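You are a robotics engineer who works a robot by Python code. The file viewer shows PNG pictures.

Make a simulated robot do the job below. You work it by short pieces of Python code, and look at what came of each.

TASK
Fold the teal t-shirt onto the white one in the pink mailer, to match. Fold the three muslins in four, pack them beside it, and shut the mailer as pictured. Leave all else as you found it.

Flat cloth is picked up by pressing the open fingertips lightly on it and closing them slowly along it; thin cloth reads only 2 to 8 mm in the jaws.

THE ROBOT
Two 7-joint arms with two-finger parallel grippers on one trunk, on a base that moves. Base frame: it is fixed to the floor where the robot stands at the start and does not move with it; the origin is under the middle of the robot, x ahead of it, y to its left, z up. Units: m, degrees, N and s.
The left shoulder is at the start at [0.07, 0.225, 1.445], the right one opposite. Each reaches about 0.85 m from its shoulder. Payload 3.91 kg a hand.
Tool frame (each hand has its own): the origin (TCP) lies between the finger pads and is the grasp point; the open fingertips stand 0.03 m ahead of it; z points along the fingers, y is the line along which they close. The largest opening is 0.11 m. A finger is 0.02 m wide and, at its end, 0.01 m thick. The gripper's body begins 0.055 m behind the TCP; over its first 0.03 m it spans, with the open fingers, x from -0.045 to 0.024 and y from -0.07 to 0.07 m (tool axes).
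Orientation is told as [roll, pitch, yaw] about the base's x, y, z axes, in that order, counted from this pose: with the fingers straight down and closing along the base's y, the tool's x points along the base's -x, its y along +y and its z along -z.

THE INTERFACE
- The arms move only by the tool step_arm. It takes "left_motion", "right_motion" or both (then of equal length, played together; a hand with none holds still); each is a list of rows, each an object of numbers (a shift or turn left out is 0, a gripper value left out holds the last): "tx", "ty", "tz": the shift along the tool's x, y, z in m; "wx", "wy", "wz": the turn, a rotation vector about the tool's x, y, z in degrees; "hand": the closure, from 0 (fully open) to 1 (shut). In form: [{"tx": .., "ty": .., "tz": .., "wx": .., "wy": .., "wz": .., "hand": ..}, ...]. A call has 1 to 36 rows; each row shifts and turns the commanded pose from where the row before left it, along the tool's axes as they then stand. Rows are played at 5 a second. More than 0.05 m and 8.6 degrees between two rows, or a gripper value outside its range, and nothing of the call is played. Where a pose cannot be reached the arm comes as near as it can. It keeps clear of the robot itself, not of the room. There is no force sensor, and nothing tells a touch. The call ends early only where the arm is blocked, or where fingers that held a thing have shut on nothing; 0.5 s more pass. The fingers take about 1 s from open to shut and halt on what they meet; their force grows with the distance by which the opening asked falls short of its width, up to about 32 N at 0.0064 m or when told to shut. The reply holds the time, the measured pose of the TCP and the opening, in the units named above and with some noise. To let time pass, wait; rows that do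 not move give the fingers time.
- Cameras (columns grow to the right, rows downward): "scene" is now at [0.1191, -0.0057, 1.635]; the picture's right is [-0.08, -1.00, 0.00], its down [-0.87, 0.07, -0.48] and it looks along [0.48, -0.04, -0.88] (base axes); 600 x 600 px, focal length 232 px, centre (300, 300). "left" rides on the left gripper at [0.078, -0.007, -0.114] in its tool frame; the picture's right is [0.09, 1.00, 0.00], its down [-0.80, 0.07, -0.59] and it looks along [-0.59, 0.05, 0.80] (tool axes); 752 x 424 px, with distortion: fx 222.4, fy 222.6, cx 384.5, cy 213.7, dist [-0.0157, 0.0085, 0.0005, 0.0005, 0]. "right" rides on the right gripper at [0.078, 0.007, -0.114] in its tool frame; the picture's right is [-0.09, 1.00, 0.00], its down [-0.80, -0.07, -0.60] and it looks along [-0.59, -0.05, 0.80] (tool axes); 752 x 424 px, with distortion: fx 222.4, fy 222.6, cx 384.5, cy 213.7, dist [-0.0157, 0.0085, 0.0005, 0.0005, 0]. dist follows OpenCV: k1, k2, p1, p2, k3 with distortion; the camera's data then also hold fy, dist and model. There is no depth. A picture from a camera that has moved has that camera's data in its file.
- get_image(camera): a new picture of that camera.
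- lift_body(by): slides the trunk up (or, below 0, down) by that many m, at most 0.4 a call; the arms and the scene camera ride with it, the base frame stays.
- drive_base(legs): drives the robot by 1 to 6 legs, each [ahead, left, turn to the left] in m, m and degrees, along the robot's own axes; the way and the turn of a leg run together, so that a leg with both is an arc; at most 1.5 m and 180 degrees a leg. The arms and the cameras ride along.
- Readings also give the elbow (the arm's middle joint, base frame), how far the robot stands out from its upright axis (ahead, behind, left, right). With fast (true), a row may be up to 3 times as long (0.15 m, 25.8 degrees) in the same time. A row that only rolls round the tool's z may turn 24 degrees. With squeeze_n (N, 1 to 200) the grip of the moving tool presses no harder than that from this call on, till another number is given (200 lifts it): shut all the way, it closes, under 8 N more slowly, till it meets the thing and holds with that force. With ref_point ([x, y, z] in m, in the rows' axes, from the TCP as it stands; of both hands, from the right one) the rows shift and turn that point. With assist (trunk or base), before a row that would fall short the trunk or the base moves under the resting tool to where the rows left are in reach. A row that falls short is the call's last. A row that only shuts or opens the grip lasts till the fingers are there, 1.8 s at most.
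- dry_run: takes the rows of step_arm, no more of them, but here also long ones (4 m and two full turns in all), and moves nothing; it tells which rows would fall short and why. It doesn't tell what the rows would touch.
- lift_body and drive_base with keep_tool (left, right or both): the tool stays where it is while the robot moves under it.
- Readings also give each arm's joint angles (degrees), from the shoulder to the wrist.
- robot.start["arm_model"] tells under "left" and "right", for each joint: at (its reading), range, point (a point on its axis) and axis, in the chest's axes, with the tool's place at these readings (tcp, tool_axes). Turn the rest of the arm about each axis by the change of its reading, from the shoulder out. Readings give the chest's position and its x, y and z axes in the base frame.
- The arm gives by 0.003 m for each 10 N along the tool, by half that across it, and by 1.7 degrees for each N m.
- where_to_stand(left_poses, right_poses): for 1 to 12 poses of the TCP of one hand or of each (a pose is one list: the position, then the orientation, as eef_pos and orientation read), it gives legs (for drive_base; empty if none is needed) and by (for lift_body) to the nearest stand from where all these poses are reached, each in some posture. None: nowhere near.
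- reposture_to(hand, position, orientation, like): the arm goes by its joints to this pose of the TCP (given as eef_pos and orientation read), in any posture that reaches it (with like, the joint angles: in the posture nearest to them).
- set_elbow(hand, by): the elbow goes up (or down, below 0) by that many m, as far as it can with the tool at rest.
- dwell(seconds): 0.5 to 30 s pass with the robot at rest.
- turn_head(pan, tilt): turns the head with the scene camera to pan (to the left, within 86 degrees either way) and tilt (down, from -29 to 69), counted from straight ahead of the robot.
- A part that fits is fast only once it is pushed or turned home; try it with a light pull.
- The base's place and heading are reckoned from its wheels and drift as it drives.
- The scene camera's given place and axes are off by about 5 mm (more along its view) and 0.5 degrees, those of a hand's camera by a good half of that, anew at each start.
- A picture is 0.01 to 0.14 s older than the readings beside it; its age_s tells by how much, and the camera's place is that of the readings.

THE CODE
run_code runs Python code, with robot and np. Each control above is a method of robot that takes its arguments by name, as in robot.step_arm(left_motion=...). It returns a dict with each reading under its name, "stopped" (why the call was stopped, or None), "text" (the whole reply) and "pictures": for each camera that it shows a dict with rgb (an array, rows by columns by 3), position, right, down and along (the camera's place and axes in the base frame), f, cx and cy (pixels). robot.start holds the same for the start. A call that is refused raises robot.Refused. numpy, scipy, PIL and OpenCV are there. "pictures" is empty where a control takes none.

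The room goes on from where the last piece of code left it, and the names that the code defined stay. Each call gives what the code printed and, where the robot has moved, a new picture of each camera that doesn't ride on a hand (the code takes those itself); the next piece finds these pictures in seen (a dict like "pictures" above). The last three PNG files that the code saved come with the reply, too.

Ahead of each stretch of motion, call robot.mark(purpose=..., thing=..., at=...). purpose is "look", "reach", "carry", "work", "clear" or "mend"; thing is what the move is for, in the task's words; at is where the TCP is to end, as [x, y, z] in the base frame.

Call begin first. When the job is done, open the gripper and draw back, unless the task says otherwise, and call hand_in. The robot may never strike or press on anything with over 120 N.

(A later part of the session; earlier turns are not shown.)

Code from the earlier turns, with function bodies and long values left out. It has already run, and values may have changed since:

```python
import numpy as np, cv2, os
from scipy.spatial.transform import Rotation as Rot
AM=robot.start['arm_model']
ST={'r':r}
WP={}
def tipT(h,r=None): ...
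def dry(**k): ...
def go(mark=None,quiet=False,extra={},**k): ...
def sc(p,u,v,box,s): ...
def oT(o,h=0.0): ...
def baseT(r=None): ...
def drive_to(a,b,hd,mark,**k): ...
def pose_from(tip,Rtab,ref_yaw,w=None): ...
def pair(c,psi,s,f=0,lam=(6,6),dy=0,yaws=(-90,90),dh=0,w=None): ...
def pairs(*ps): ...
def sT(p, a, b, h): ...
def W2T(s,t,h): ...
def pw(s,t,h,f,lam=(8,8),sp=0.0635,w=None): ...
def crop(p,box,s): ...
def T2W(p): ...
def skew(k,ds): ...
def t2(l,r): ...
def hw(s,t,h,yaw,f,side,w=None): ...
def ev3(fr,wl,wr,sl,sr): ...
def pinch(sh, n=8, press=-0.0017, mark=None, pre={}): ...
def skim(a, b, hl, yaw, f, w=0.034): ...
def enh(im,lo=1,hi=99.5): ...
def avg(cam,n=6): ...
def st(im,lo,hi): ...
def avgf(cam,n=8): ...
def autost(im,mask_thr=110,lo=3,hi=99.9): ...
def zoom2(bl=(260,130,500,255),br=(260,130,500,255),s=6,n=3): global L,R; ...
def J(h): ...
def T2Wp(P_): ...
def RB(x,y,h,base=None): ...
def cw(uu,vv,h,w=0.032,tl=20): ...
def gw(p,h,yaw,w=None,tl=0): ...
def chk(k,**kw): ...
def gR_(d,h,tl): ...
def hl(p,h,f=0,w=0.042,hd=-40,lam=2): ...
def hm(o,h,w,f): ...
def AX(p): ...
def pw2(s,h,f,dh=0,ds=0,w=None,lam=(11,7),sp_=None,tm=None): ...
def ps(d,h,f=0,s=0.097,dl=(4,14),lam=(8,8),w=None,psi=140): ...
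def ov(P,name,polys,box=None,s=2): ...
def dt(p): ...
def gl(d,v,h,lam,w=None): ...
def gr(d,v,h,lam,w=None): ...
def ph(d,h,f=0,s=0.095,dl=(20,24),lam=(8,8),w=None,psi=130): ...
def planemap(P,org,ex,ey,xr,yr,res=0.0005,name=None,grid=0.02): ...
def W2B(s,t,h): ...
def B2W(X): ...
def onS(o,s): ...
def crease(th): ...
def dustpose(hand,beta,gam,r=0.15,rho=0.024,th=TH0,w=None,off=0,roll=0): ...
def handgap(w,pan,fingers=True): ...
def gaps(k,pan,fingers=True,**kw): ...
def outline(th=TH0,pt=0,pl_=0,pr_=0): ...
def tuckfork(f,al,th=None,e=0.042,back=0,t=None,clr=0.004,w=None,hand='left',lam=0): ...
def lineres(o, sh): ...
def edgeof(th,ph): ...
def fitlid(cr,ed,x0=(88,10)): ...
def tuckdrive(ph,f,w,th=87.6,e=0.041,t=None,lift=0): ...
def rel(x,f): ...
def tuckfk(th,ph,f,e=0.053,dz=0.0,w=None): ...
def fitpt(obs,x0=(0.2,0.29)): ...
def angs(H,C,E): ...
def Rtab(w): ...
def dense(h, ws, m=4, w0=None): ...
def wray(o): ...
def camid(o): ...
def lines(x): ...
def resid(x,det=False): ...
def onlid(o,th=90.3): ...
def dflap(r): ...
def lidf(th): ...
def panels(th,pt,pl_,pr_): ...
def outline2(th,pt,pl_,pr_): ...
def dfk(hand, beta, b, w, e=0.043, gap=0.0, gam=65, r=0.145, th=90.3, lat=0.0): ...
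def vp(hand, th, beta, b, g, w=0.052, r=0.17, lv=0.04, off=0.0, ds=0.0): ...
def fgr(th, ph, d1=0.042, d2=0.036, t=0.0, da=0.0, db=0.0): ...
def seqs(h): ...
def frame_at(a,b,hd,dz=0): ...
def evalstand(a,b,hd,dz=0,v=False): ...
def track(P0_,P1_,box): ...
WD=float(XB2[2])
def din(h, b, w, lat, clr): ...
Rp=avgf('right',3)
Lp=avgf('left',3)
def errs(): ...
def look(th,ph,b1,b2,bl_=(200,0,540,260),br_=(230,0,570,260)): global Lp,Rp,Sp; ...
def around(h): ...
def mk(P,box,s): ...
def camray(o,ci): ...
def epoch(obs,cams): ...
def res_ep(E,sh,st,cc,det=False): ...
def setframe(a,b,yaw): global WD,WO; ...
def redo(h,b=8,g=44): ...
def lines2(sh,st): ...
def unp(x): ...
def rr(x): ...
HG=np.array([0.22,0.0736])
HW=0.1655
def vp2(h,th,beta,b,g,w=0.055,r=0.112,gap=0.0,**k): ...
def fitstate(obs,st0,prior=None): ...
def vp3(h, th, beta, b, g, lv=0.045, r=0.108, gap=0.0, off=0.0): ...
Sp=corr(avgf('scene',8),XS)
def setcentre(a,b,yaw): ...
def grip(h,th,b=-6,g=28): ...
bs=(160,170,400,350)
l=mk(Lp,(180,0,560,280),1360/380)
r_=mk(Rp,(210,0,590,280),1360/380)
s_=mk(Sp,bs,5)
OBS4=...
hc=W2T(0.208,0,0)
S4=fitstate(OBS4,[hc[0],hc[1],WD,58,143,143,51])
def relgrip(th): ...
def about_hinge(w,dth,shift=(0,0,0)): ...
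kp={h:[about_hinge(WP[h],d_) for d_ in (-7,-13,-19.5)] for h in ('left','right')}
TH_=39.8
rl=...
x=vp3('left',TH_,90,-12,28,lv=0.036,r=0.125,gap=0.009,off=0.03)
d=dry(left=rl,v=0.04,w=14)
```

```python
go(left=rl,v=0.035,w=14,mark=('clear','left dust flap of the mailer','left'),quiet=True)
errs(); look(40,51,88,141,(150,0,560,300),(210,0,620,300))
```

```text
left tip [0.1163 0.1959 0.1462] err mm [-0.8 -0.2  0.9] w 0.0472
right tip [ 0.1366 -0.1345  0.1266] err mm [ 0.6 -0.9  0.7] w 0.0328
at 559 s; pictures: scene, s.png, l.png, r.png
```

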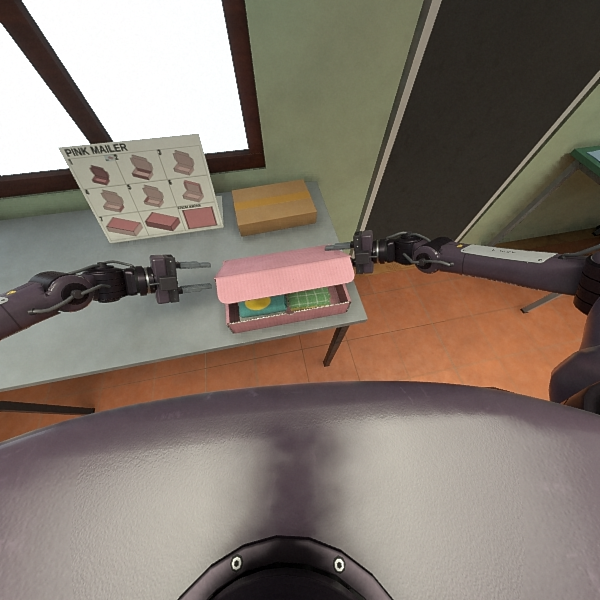

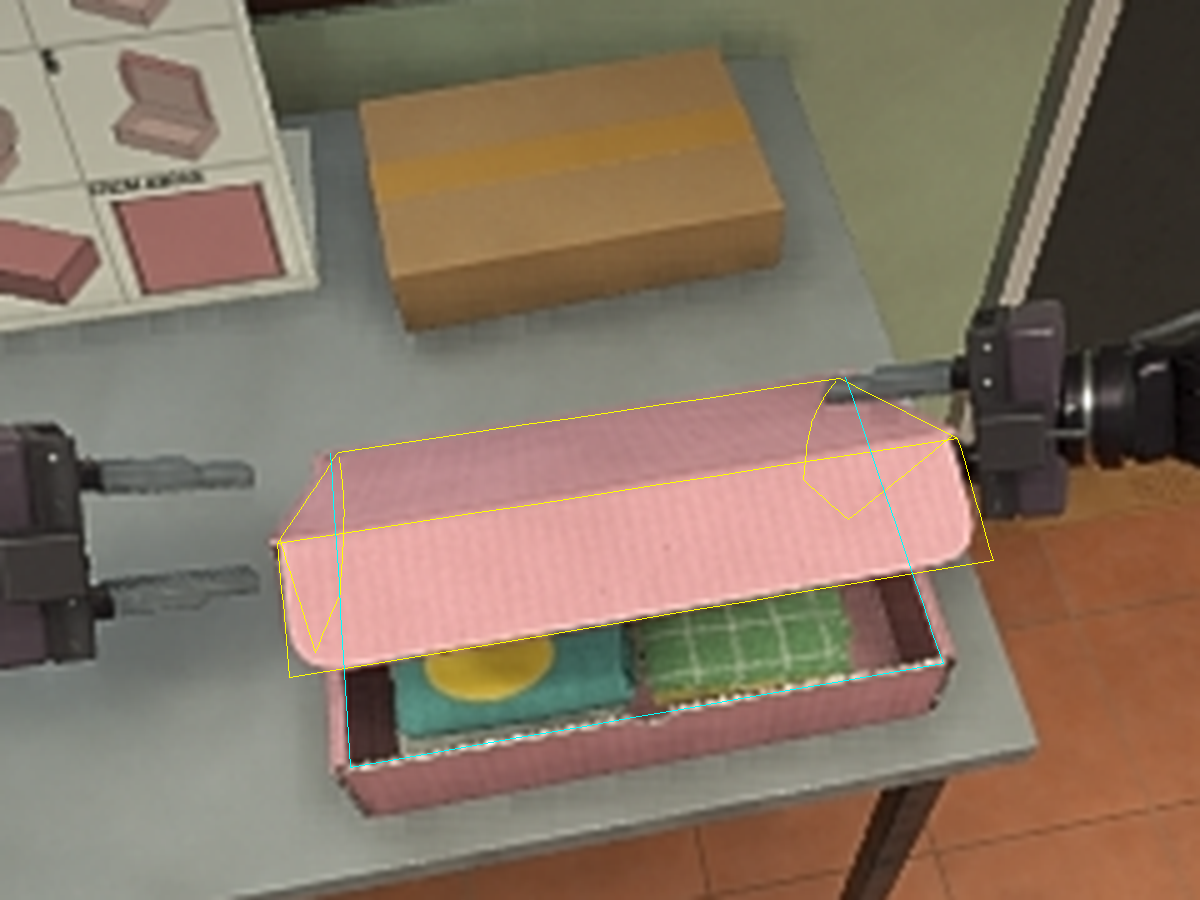

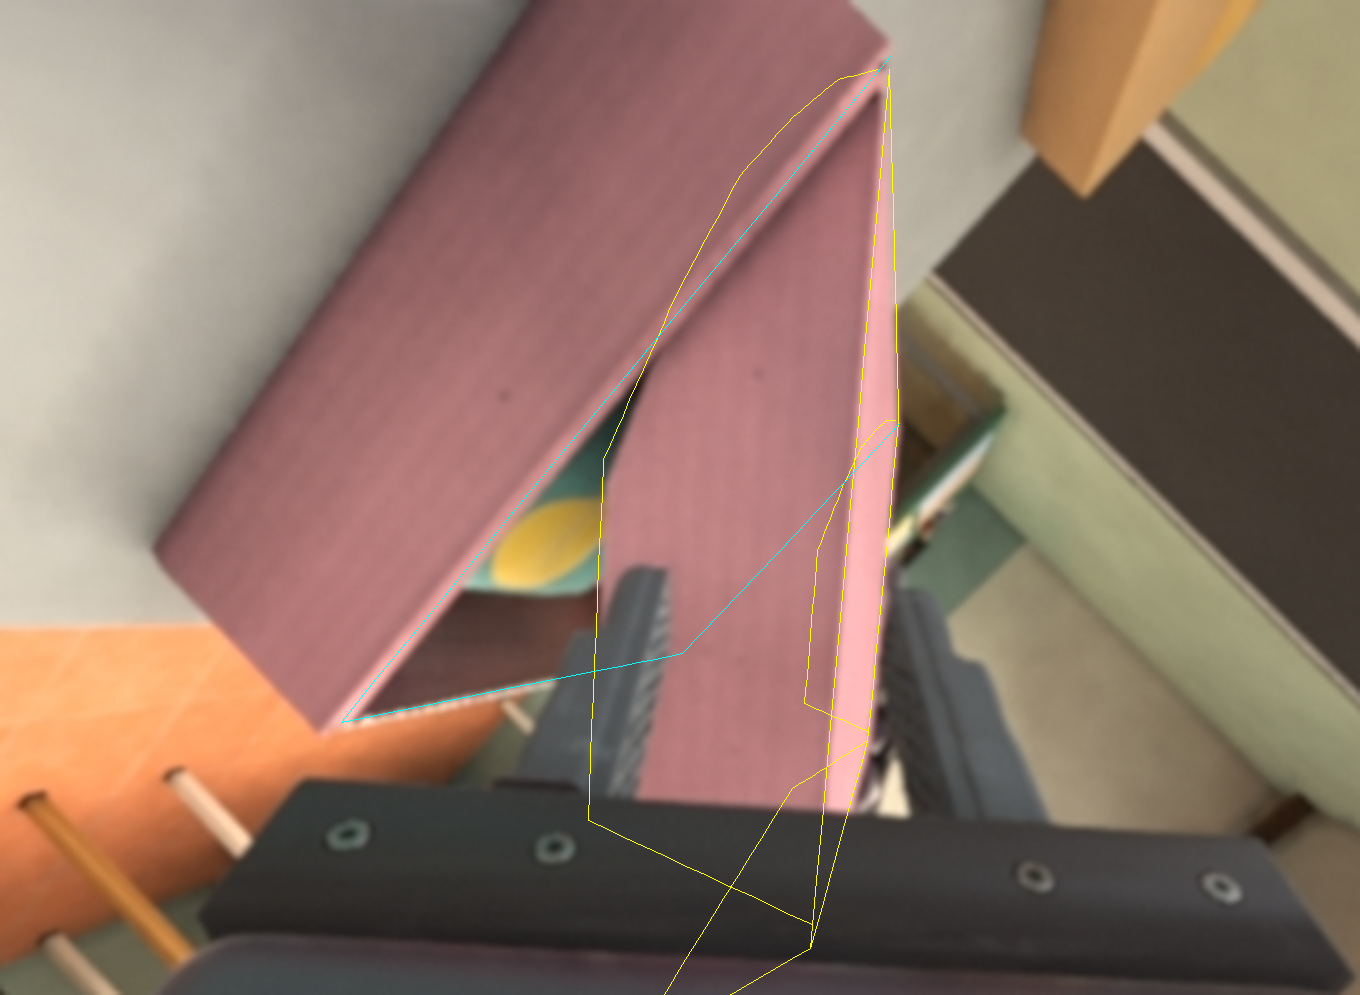

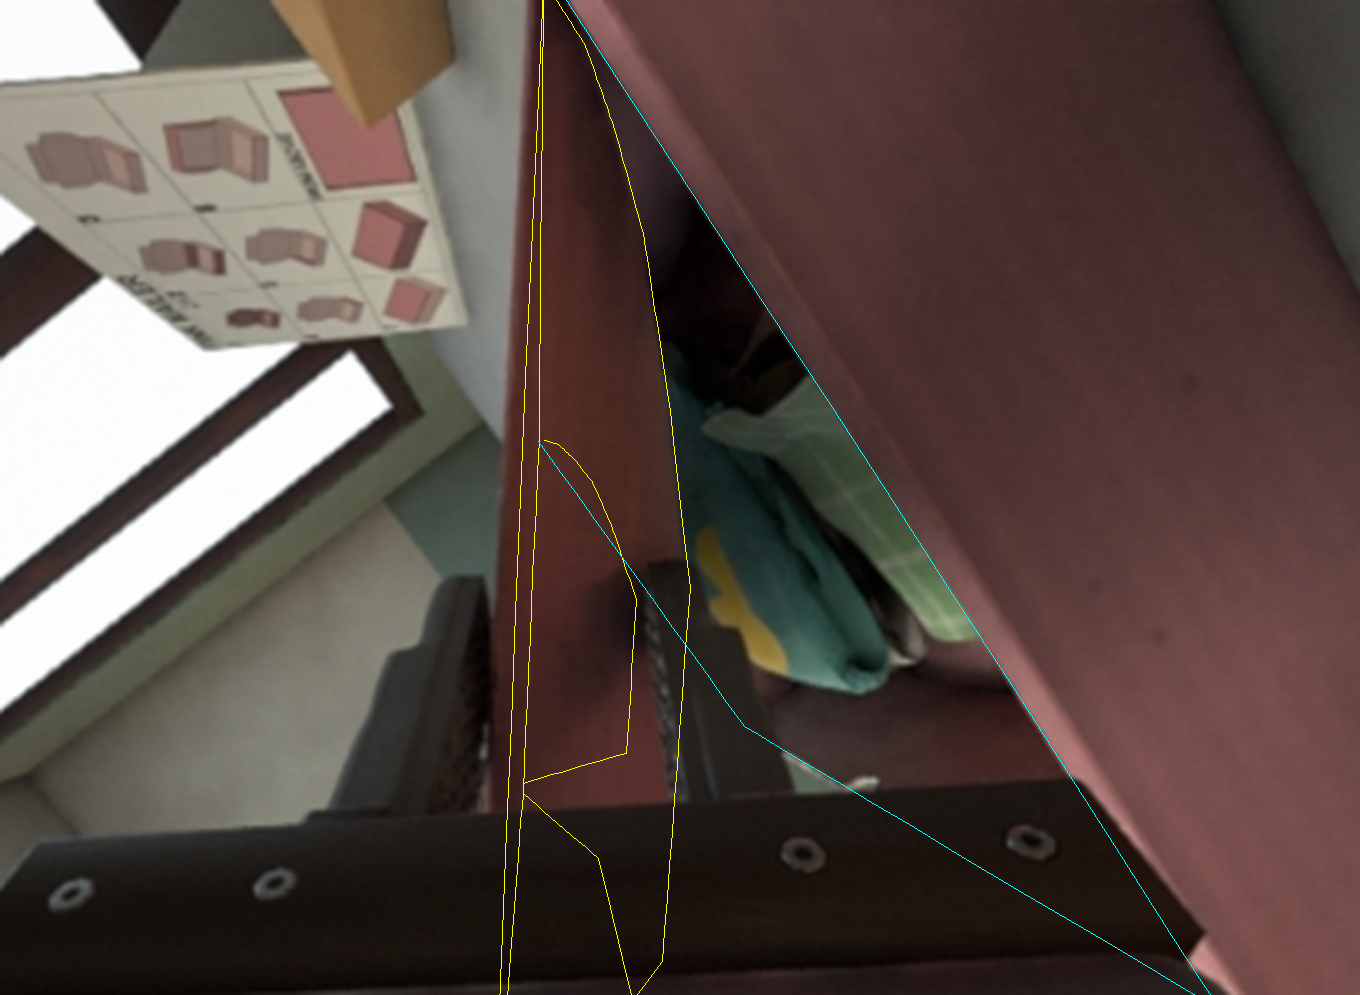

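```python
TH_=40.3; tg=0.03; D1,D2=0.036,0.042
def stop(ds=0.0,h=0.043,side=12,fwd=-5,t=0.015,w=0.10):
    x=hw(0.2235+0.0105+ds,t,h,180,fwd,side,w); x[3]+=360*round((WP['right'][3]-x[3])/360); return x
g0=fgr(TH_,51,D1,D2,tg,0.016,0.016); g0[6]=0.074
print(T2W(g0[:3]),np.round(g0[3:],3),np.round(fgr(TH_,51,D1,D2,tg)[3:],3))
mid=dense('left',[g0],5); m1=mid[1]; m1[:3]=W2T(0.085,0.215,0.225); m2=mid[3]; m2[:3]=W2T(0.055,0.12,0.255)
pl=dense('left',[m1,m2,g0],3)
d=dry(left=pl,v=0.13,w=35); gaps(dict(left=pl),panels(TH_,51,88,143),v=0.13,w=35)
sl,sr=J('left'),J('right')
for q in pl: e=ev3(ST['r'],q,WP['right'],sl,sr); sl=e[3]
print(e)
for th,ph in ((39,56),(34,60),(34,80),(28,100),(20,108),(14,108)):
    q=fgr(th,ph,D1,D2,tg); e=ev3(ST['r'],q,stop(),sl,sr); sl,sr=e[3],e[4]
    print(th,ph,T2W(q[:3]),np.round(q[3:],3),e,{k:(round(v[0],4),v[1]) for k,v in handgap(q,panels(th,ph,88,88)).items() if k=='box'},{k:(round(v[0],4),v[1]) for k,v in handgap(stop(),panels(th,ph,88,88),False).items() if k in('lid','box')})
print(np.round(stop(),3),WP['right'])
```

```text
[0.0511 0.03   0.2161] [-93.266 -13.047   0.758   0.074] [-93.27  -12.715   0.739   0.072]
rows 15 every row is in reach
left 15 {'lid': (0.0164, 'f+', 14), 'tuck': (0.0161, 'f-', 14), 'dl': (0.0307, 'f+', 0), 'dr': (0.1444, 'f+', 14), 'box': (0.0618, 'f-', 0)}
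(0, 0, 0.189, [106, 13, -108, 85, -80, 30, 77], [70, 54, -110, 81, 5, 42, 0])
39 56 [0.0449 0.03   0.1964] [-93.314  -8.69    0.507   0.07 ] (0, 21, -0.006, [105, 15, -108, 91, -77, 23, 82], [79, -17, -143, 17, -44, 51, -33]) {'box': (0.1274, 'f-')} {'lid': (0.0165, 'rail'), 'box': (0.0373, 'rail')}
34 60 [0.0354 0.03   0.1793] [-93.352  -1.51    0.088   0.069] (0, 21, 0.003, [104, 16, -109, 99, -74, 13, 89], [79, -17, -143, 17, -44, 51, -33]) {'box': (0.1053, 'f-')} {'lid': (0.0204, 'rail'), 'box': (0.0373, 'rail')}
34 80 [0.0395 0.03   0.1733] [-93.306   9.562  -0.558   0.062] (0, 21, 0.011, [105, 16, -110, 107, -72, 0, 96], [79, -17, -143, 17, -44, 51, -33]) {'box': (0.0913, 'f-')} {'lid': (0.0204, 'rail'), 'box': (0.0373, 'rail')}
28 100 [0.0364 0.03   0.1502] [-92.988  26.97   -1.522   0.053] (0, 21, 0.019, [104, 10, -116, 115, -73, -22, 111], [79, -17, -143, 17, -44, 51, -33]) {'box': (0.0586, 'f-')} {'lid': (0.0249, 'rail'), 'box': (0.0373, 'rail')}
20 108 [0.0304 0.03   0.1235] [-92.579  39.694  -2.143   0.049] (0, 21, 0.02, [100, -1, -123, 115, -79, -38, 128], [79, -17, -143, 17, -44, 51, -33]) {'box': (0.0267, 'f-')} {'lid': (0.0304, 'rail'), 'box': (0.0373, 'rail')}
14 108 [0.0262 0.03   0.1034] [-92.341  45.693  -2.401   0.049] (0, 21, 0.047, [99, -12, -131, 112, -80, -42, 140], [79, -17, -143, 17, -44, 51, -33]) {'box': (0.0055, 'f-')} {'lid': (0.0341, 'rail'), 'box': (0.0373, 'rail')}
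[  0.249  -0.048   0.043 176.582  -4.281  12.271   0.1  ] [ 0.1422818  -0.1907865   0.1258703  97.89352364 50.47879267 58.83377997
  0.03273351]
at 559 s; pictures: scene
```

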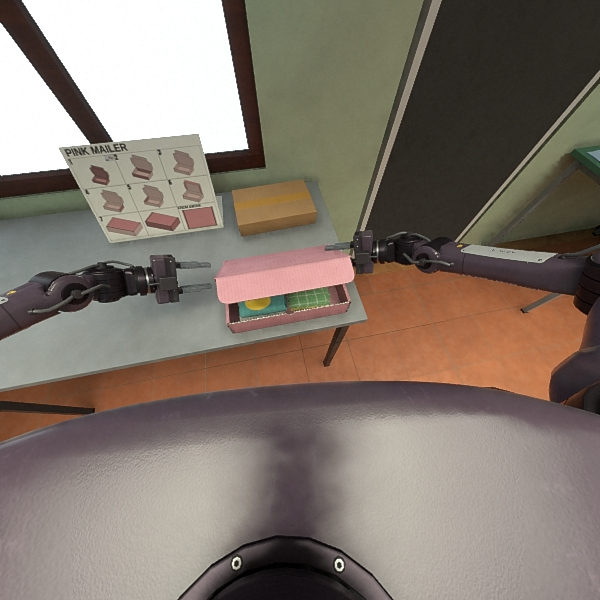

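```python
def stop(ds=0.0,h=0.036,side=48,t=-0.115,w=0.02):
    x=hw(0.2235+0.0105+ds,t,h,180,0,side,w); x[3]+=360*round((WP['right'][3]-x[3])/360); return x
print({k:(round(v[0],4),v[1]) for k,v in handgap(stop(),panels(38,55,88,88),False).items()})
for tg in (-0.04,-0.075):
    sl,sr=J('left'),J('right'); print('t',tg)
    q=fgr(40,51,D1,D2,tg); e=ev3(ST['r'],q,WP['right'],[106,13,-108,85,-80,30,77],sr); sl=e[3]; print(e)
    for th,ph in ((39,56),(34,80),(28,100),(20,108),(14,108)):
        q=fgr(th,ph,D1,D2,tg); e=ev3(ST['r'],q,stop(),sl,sr); sl,sr=e[3],e[4]; print(th,ph,e)
    g0=fgr(TH_,51,D1,D2,tg,0.016,0.016); g0[6]=0.074
    mid=dense('left',[g0],5); m1=mid[1]; m1[:3]=W2T(0.085,0.21,0.225); m2=mid[3]; m2[:3]=W2T(0.055,0.09,0.26)
    pl=dense('left',[m1,m2,g0],3)
    d=dry(left=pl+[fgr(th,ph,D1,D2,tg) for th,ph in ((39,56),(34,80),(28,100),(20,108),(14,108))],v=0.13,w=35)
```

```text
{'lid': (0.0058, 'rail'), 'tuck': (0.1421, 'body'), 'dl': (0.298, 'rail'), 'dr': (0.0056, 'rail'), 'box': (0.0106, 'rail')}
t -0.04
(0, 0, 0.129, [104, 0, -109, 73, -78, 31, 79], [70, 54, -110, 81, 5, 42, 0])
39 56 (0, 8, 0.119, [104, 2, -108, 78, -76, 26, 83], [66, 5, -131, 7, 0, 74, -26])
34 80 (0, 8, 0.095, [105, 3, -109, 95, -72, 4, 98], [66, 5, -131, 7, 0, 74, -26])
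28 100 (0, 8, 0.069, [104, -3, -115, 103, -72, -17, 113], [66, 5, -131, 7, 0, 74, -26])
20 108 (0, 8, 0.043, [101, -14, -122, 103, -77, -30, 127], [66, 5, -131, 7, 0, 74, -26])
14 108 (2, 8, 0.044, [97, -19, -127, 100, -80, -37, 134], [66, 5, -131, 7, 0, 74, -26])
rows 26 every row is in reach
t -0.075
(0, 0, 0.099, [103, -7, -110, 65, -78, 33, 78], [70, 54, -110, 81, 5, 42, 0])
39 56 (0, 8, 0.085, [103, -6, -109, 70, -77, 28, 82], [66, 5, -131, 7, 0, 74, -26])
34 80 (0, 8, 0.066, [105, -4, -110, 88, -71, 6, 98], [66, 5, -131, 7, 0, 74, -26])
28 100 (0, 8, 0.035, [105, -10, -115, 96, -71, -13, 113], [66, 5, -131, 7, 0, 74, -26])
20 108 (0, 8, 0.011, [101, -19, -121, 96, -76, -27, 125], [66, 5, -131, 7, 0, 74, -26])
14 108 (9, 8, 0.021, [93, -19, -123, 94, -80, -38, 126], [66, 5, -131, 7, 0, 74, -26])
rows 27 left hand would fall short: row 27 (row 27: the arm would meet the robot's body; short by 0.007 m and 2.0 degrees; another posture of the arm reaches the last pose; with assist the robot looks for a place from which the rows are in reach)
at 559 s; pictures: scene
```

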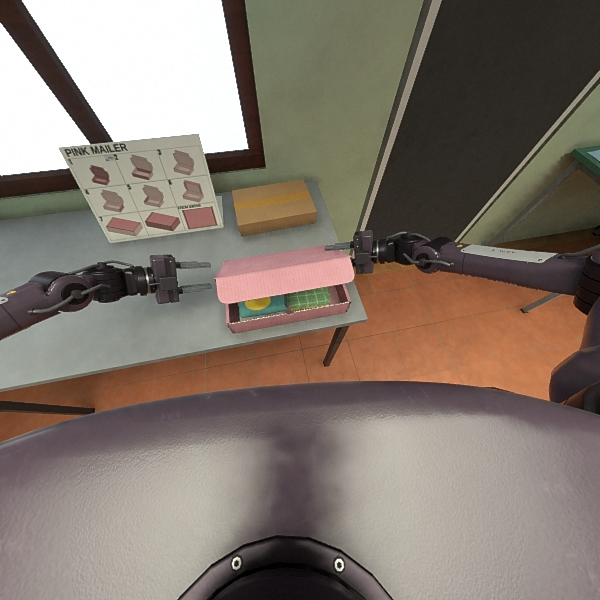

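```python
def stop(ds=0.0,h=0.034,side=50,t=-0.12,w=0.02):
    x=hw(0.2235+0.0105+ds,t,h,180,0,side,w); x[3]+=360*round((WP['right'][3]-x[3])/360); return x
rg=np.array(AM['left']['range'])
def margin(q,h): r=np.array(AM[h]['range']); return float(np.minimum(np.array(q)-r[:,0],r[:,1]-np.array(q)).min())
def ev_t(a,b,hd,dz,tg,v=False):
    fr=frame_at(a,b,hd,dz); sl,sr=[100,20,-108,85,-70,30,77],J('right'); E=[]
    e=ev3(fr,fgr(40,51,D1,D2,tg),WP['right'],sl,sr); sl,sr=e[3],e[4]; E.append(e)
    sr=[85,30,-120,60,-10,50,-20]
    for th,ph in ((34,80),(20,108),(14,108),(1,88)):
        e=ev3(fr,fgr(th,ph,D1,D2,tg),stop(),sl,sr); sl,sr=e[3],e[4]; E.append(e)
    print((a,b,hd,dz,tg),'err',max(e[0] for e in E),max(e[1] for e in E),'clear',min(e[2] for e in E),'Lq2',min(e[3][1] for e in E),'L',E[3][3],'R',E[3][4])
print(baseT())
for dz in (0,-0.08):
    ev_t(-0.387,0.027,-9.9,dz,-0.05)
    for a,b,hd in ((-0.387,-0.03,-3.4),(-0.387,-0.09,-3.4),(-0.40,-0.12,3),(-0.42,-0.10,-3.4),(-0.40,-0.16,8)):
        ev_t(a,b,hd,dz,-0.06)
```

```text
[-0.38697488  0.0265656  -9.9       ]
(-0.387, 0.027, -9.9, 0, -0.05) err 7 12 clear 0.037 Lq2 -19 L [96, -19, -125, 98, -80, -37, 132] R [65, 6, -129, 7, 0, 75, -27]
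(-0.387, -0.03, -3.4, 0, -0.06) err 0 0 clear 0.102 Lq2 -19 L [97, -19, -127, 103, -78, -40, 130] R [72, 19, -126, 32, -3, 62, -29]
(-0.387, -0.09, -3.4, 0, -0.06) err 0 0 clear 0.112 Lq2 -14 L [97, -10, -129, 113, -79, -47, 132] R [73, 16, -125, 36, -5, 55, -27]
(-0.4, -0.12, 3, 0, -0.06) err 0 0 clear 0.112 Lq2 -9 L [97, -6, -129, 113, -70, -50, 118] R [74, 23, -124, 44, -5, 50, -26]
(-0.42, -0.1, -3.4, 0, -0.06) err 0 5 clear 0.1 Lq2 -9 L [99, -5, -131, 112, -70, -47, 122] R [65, 2, -127, 7, 0, 68, -21]
(-0.4, -0.16, 8, 0, -0.06) err 0 0 clear 0.112 Lq2 -5 L [99, -2, -130, 115, -61, -52, 106] R [75, 29, -122, 52, -5, 44, -25]
(-0.387, 0.027, -9.9, -0.08, -0.05) err 11 0 clear 0.068 Lq2 -19 L [113, -19, -119, 108, -80, -24, 135] R [81, 17, -130, 32, -6, 70, -27]
(-0.387, -0.03, -3.4, -0.08, -0.06) err 5 0 clear 0.106 Lq2 -19 L [115, -19, -120, 113, -76, -26, 134] R [86, 28, -127, 52, -10, 57, -29]
(-0.387, -0.09, -3.4, -0.08, -0.06) err 0 0 clear 0.112 Lq2 -17 L [114, -10, -122, 123, -78, -33, 136] R [86, 24, -125, 54, -10, 51, -25]
(-0.4, -0.12, 3, -0.08, -0.06) err 0 0 clear 0.112 Lq2 -13 L [115, -7, -123, 122, -71, -36, 124] R [86, 31, -124, 59, -10, 47, -24]
(-0.42, -0.1, -3.4, -0.08, -0.06) err 0 0 clear 0.112 Lq2 -9 L [114, -3, -124, 121, -73, -35, 126] R [82, 16, -126, 39, -8, 58, -23]
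(-0.4, -0.16, 8, -0.08, -0.06) err 0 0 clear 0.112 Lq2 -7 L [115, -2, -124, 125, -65, -40, 114] R [87, 36, -123, 66, -10, 41, -23]
at 559 s; pictures: none, as the robot has not moved
```

```python
fr=frame_at(-0.39,-0.10,0.0); print(ev3(fr,WP['left'],WP['right'],J('left'),J('right'))); ev_t(-0.39,-0.10,0.0,0,-0.06)
wr=WP['right'].copy()
drive_to(-0.39,-0.10,0.0,('reach','tuck flap of the mailer','left'),keep_tool='both')
print(T2W(wr[:3]),T2W(tipT('right')))
bs=(190,170,430,350); look(40.3,51,88,141,(150,0,560,300),(210,0,620,300))
```

```text
(0, 0, 0.329, [65, 68, -91, 81, -29, 50, -16], [67, 59, -110, 96, 10, 23, 0])
(-0.39, -0.1, 0.0, 0, -0.06) err 0 0 clear 0.112 Lq2 -14 L [98, -10, -129, 112, -75, -47, 127] R [74, 21, -125, 42, -5, 52, -27]
base [-0.391 -0.1   -0.9  ]
L tip [0.1424 0.13   0.1458] cmd [0.1424 0.13   0.1458] ang [-121.4   22.6  -61.4] w 0.0472 q [ 62  68 -87  82 -31  49 -17]
R tip [ 0.1401 -0.2008  0.1256] cmd [ 0.1401 -0.2008  0.1256] ang [97.  51.1 58.7] w 0.0328 q [  66   59 -109   96    9   23    0]
t 562.5 chest [0.0591, -0.1394, 1.2661] stopped None
[ 0.136  -0.1336  0.1259] [ 0.1344 -0.1437  0.1256]
at 562 s; pictures: scene, s.png, l.png, r.png
```

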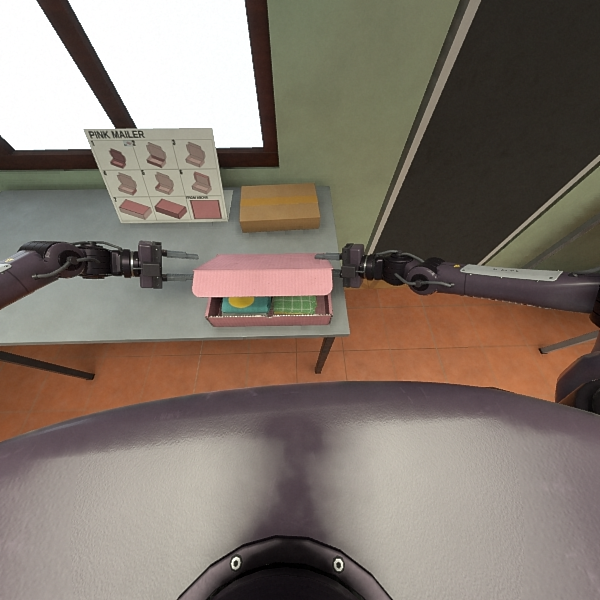

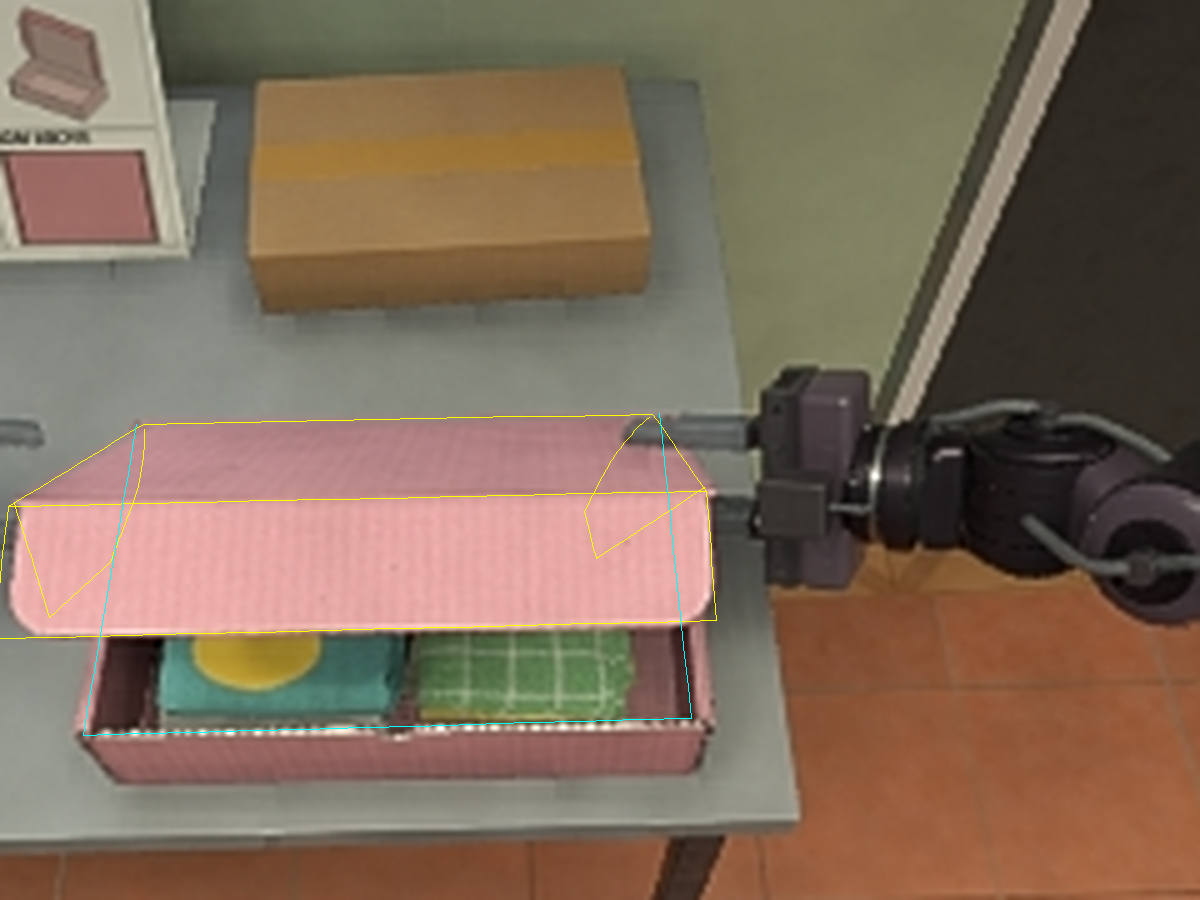

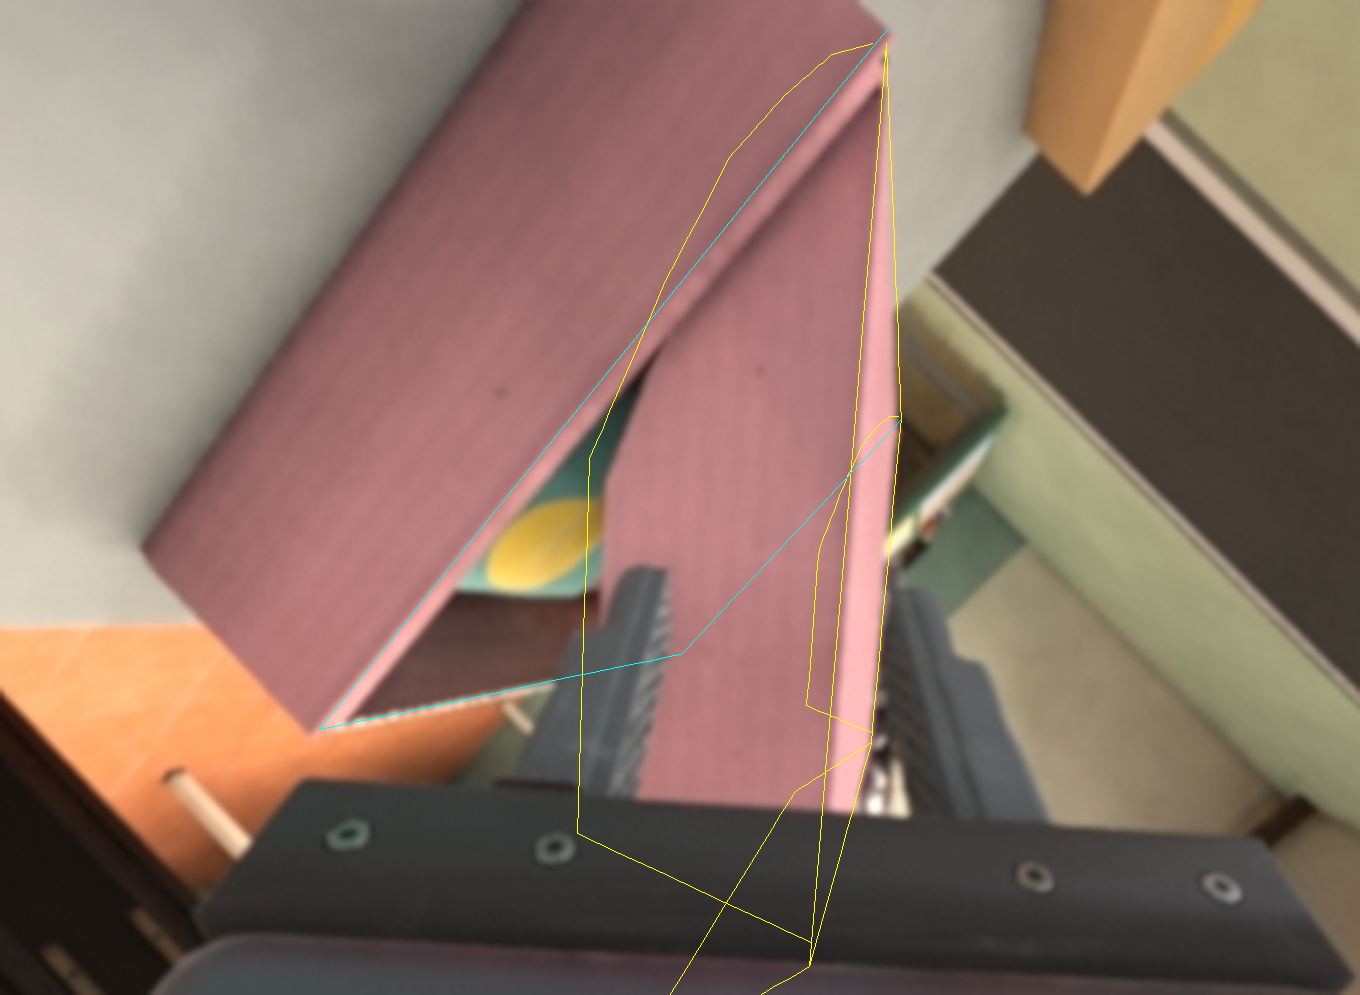

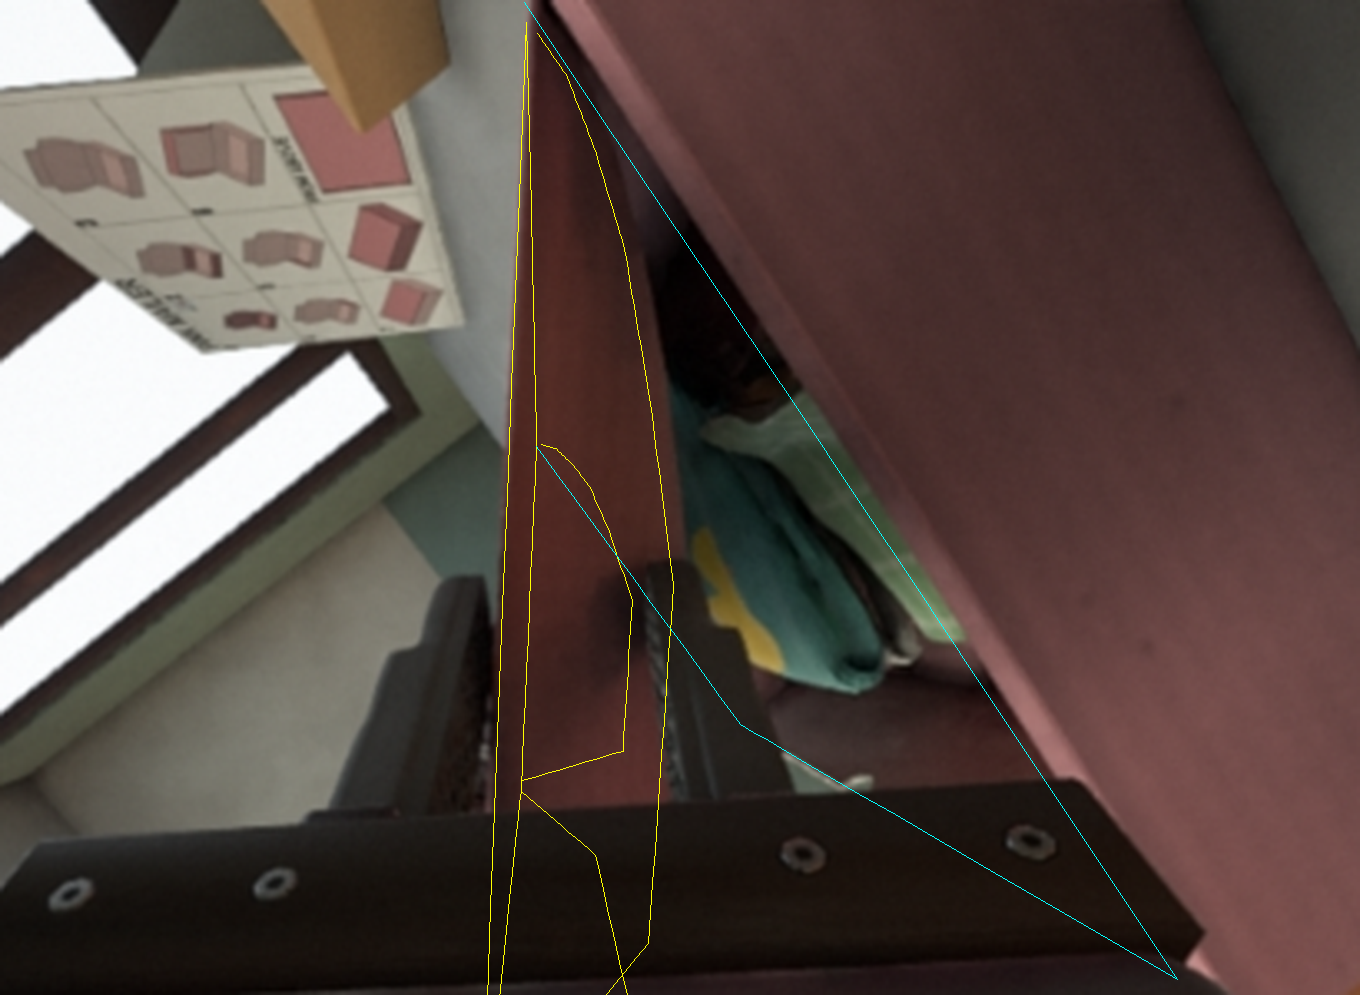

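```python
_l3=lines2
def lines2(sh,st):
    Ls=_l3(sh,st); yaw=np.radians(st[2]); es=np.array([np.cos(yaw),np.sin(yaw),0])
    for k,k2 in (('vl','vfl'),('vr','vfr')): p,u=Ls[k]; Ls[k2]=(p-(sh[4]+0.0035)*es,u)
    p,u=Ls['front']; Ls['bf']=(np.array([p[0],p[1],0.0])-0.0015*es,u)
    return Ls
l=mk(Lp,(150,0,560,300),1360/410); r_=mk(Rp,(210,0,620,300),1360/410); s_=mk(Sp,bs,5)
OBS5={'rlo':l((875,45),(600,385),(318,728))+s_((78,725)),'rli':l((875,85),(620,395),(350,715)),'blo':l((525,3),(340,275),(147,545)),'vl':l((862,3),(890,32)),'vfl':l((147,555),(312,733)),
 'front':l((345,722),(450,703),(550,685))+s_((130,733),(500,730),(680,724)),'dcl_o':l((882,100),(855,450),(830,800)),'del':l((606,490),(600,610)),
 'rri':r_((555,10),(830,410),(1040,745)),'rro':r_((592,5),(850,385),(1075,735))+s_((712,715),(706,640)),'bro':r_((1185,3),(1355,320)),'dcr_o':r_((525,10),(505,450),(488,800)),
 'tc_o':s_((100,503),(650,493)),'te':s_((100,632),(650,622)),'bf':s_((130,782),(680,773))}
hc=W2T(0.22,-0.008,0)
S5=fitstate(OBS5,[hc[0],hc[1],WD-0.9,40,90,143,51])
setframe(*S5[:3]); TH_=S5[3]; relgrip(TH_)
print('carton',T2W(oT(sc(Sp,265,314,bs,5))),T2W(oT(sc(Sp,645,293,bs,5))),'table corner',T2W(oT(sc(Sp,799,819,bs,5))),T2W(oT(sc(Sp,735,350,bs,5))),T2W(oT(sc(Sp,20,840,bs,5))))
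```

```text
state [  0.2326  -0.0707  -4.4946  39.6731  86.29   143.      44.2009] sd [ 0.0006  0.0006  0.1691  0.2342  2.2221 50.      2.7653]
{'rlo': [2.3, 0.7, 0.1, -0.3], 'rli': [1.1, -0.3, -0.1], 'blo': [0.6, -1.0, -1.1], 'vl': [1.0, 0.8], 'vfl': [1.0, -0.0], 'front': [-0.9, -0.6, -0.2, 1.6, 2.9, 1.0], 'dcl_o': [-3.7, -2.1, 0.3], 'del': [-0.1, 0.1], 'rri': [0.3, -1.4, -0.5], 'rro': [-0.2, -1.6, -1.9, 1.8, 1.1], 'bro': [0.3, -0.7], 'dcr_o': [2.0, 1.0, -0.2], 'tc_o': [0.6, -1.2], 'te': [0.7, -0.7], 'bf': [-0.5, -0.9]}
left r 0.1273 v -0.0112 u 0.0229
left r 0.1276 v 0.035 u 0.0323
right r 0.0944 v 0.0286 u -0.0269
right r 0.0984 v -0.0038 u -0.0303
carton [0.3872 0.1278 0.    ] [ 0.4084 -0.1682  0.    ] table corner [-0.0303 -0.2379  0.    ] [ 0.3486 -0.2339  0.    ] [-0.038   0.2306  0.    ]
at 562 s; pictures: none, as the robot has not moved
```

```python
tg=-0.06; D1,D2=0.04,0.042; TH_=40
g0=fgr(TH_,48,D1,D2,tg,0.014,0.016); g0[6]=0.076
mid=dense('left',[g0],5); m1=mid[1]; m1[:3]=W2T(0.085,0.205,0.225); m2=mid[3]; m2[:3]=W2T(0.058,0.07,0.255)
pl=dense('left',[m1,m2,g0],3)
d=dry(left=pl+[fgr(th,ph,D1,D2,tg) for th,ph in ((39,56),(34,80),(28,100),(20,108),(14,108))],v=0.15,w=35)
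gaps(dict(left=pl),panels(TH_,46,88,143),v=0.15,w=35)
sl,sr=J('left'),J('right'); mn=1
for q in pl: e=ev3(ST['r'],q,WP['right'],sl,sr); sl=e[3]; mn=min(mn,e[2])
print(mn,e)
if 'every row' in d['text'] and mn>0.05:
    go(left=pl,v=0.15,w=35,mark=('reach','tuck flap of the mailer','left'),quiet=True)
    errs(); bs=(170,170,410,350); look(40,48,88,141,(150,0,560,300),(210,0,620,300))
```

```text
rows 25 every row is in reach
left 17 {'lid': (0.0146, 'f+', 16), 'tuck': (0.0147, 'f-', 16), 'dl': (0.0262, 'f+', 0), 'dr': (0.0691, 'f+', 16), 'box': (0.059, 'f-', 0)}
0.119 (0, 0, 0.119, [107, 1, -113, 75, -80, 38, 66], [66, 59, -109, 96, 9, 23, 0])
left tip [ 0.0521 -0.0613  0.214 ] err mm [ 0.6 -1.3 -0.3] w 0.0753
right tip [ 0.1381 -0.1378  0.1254] err mm [ 0.2 -0.9 -0.2] w 0.0324
at 566 s; pictures: scene, s.png, l.png, r.png
```

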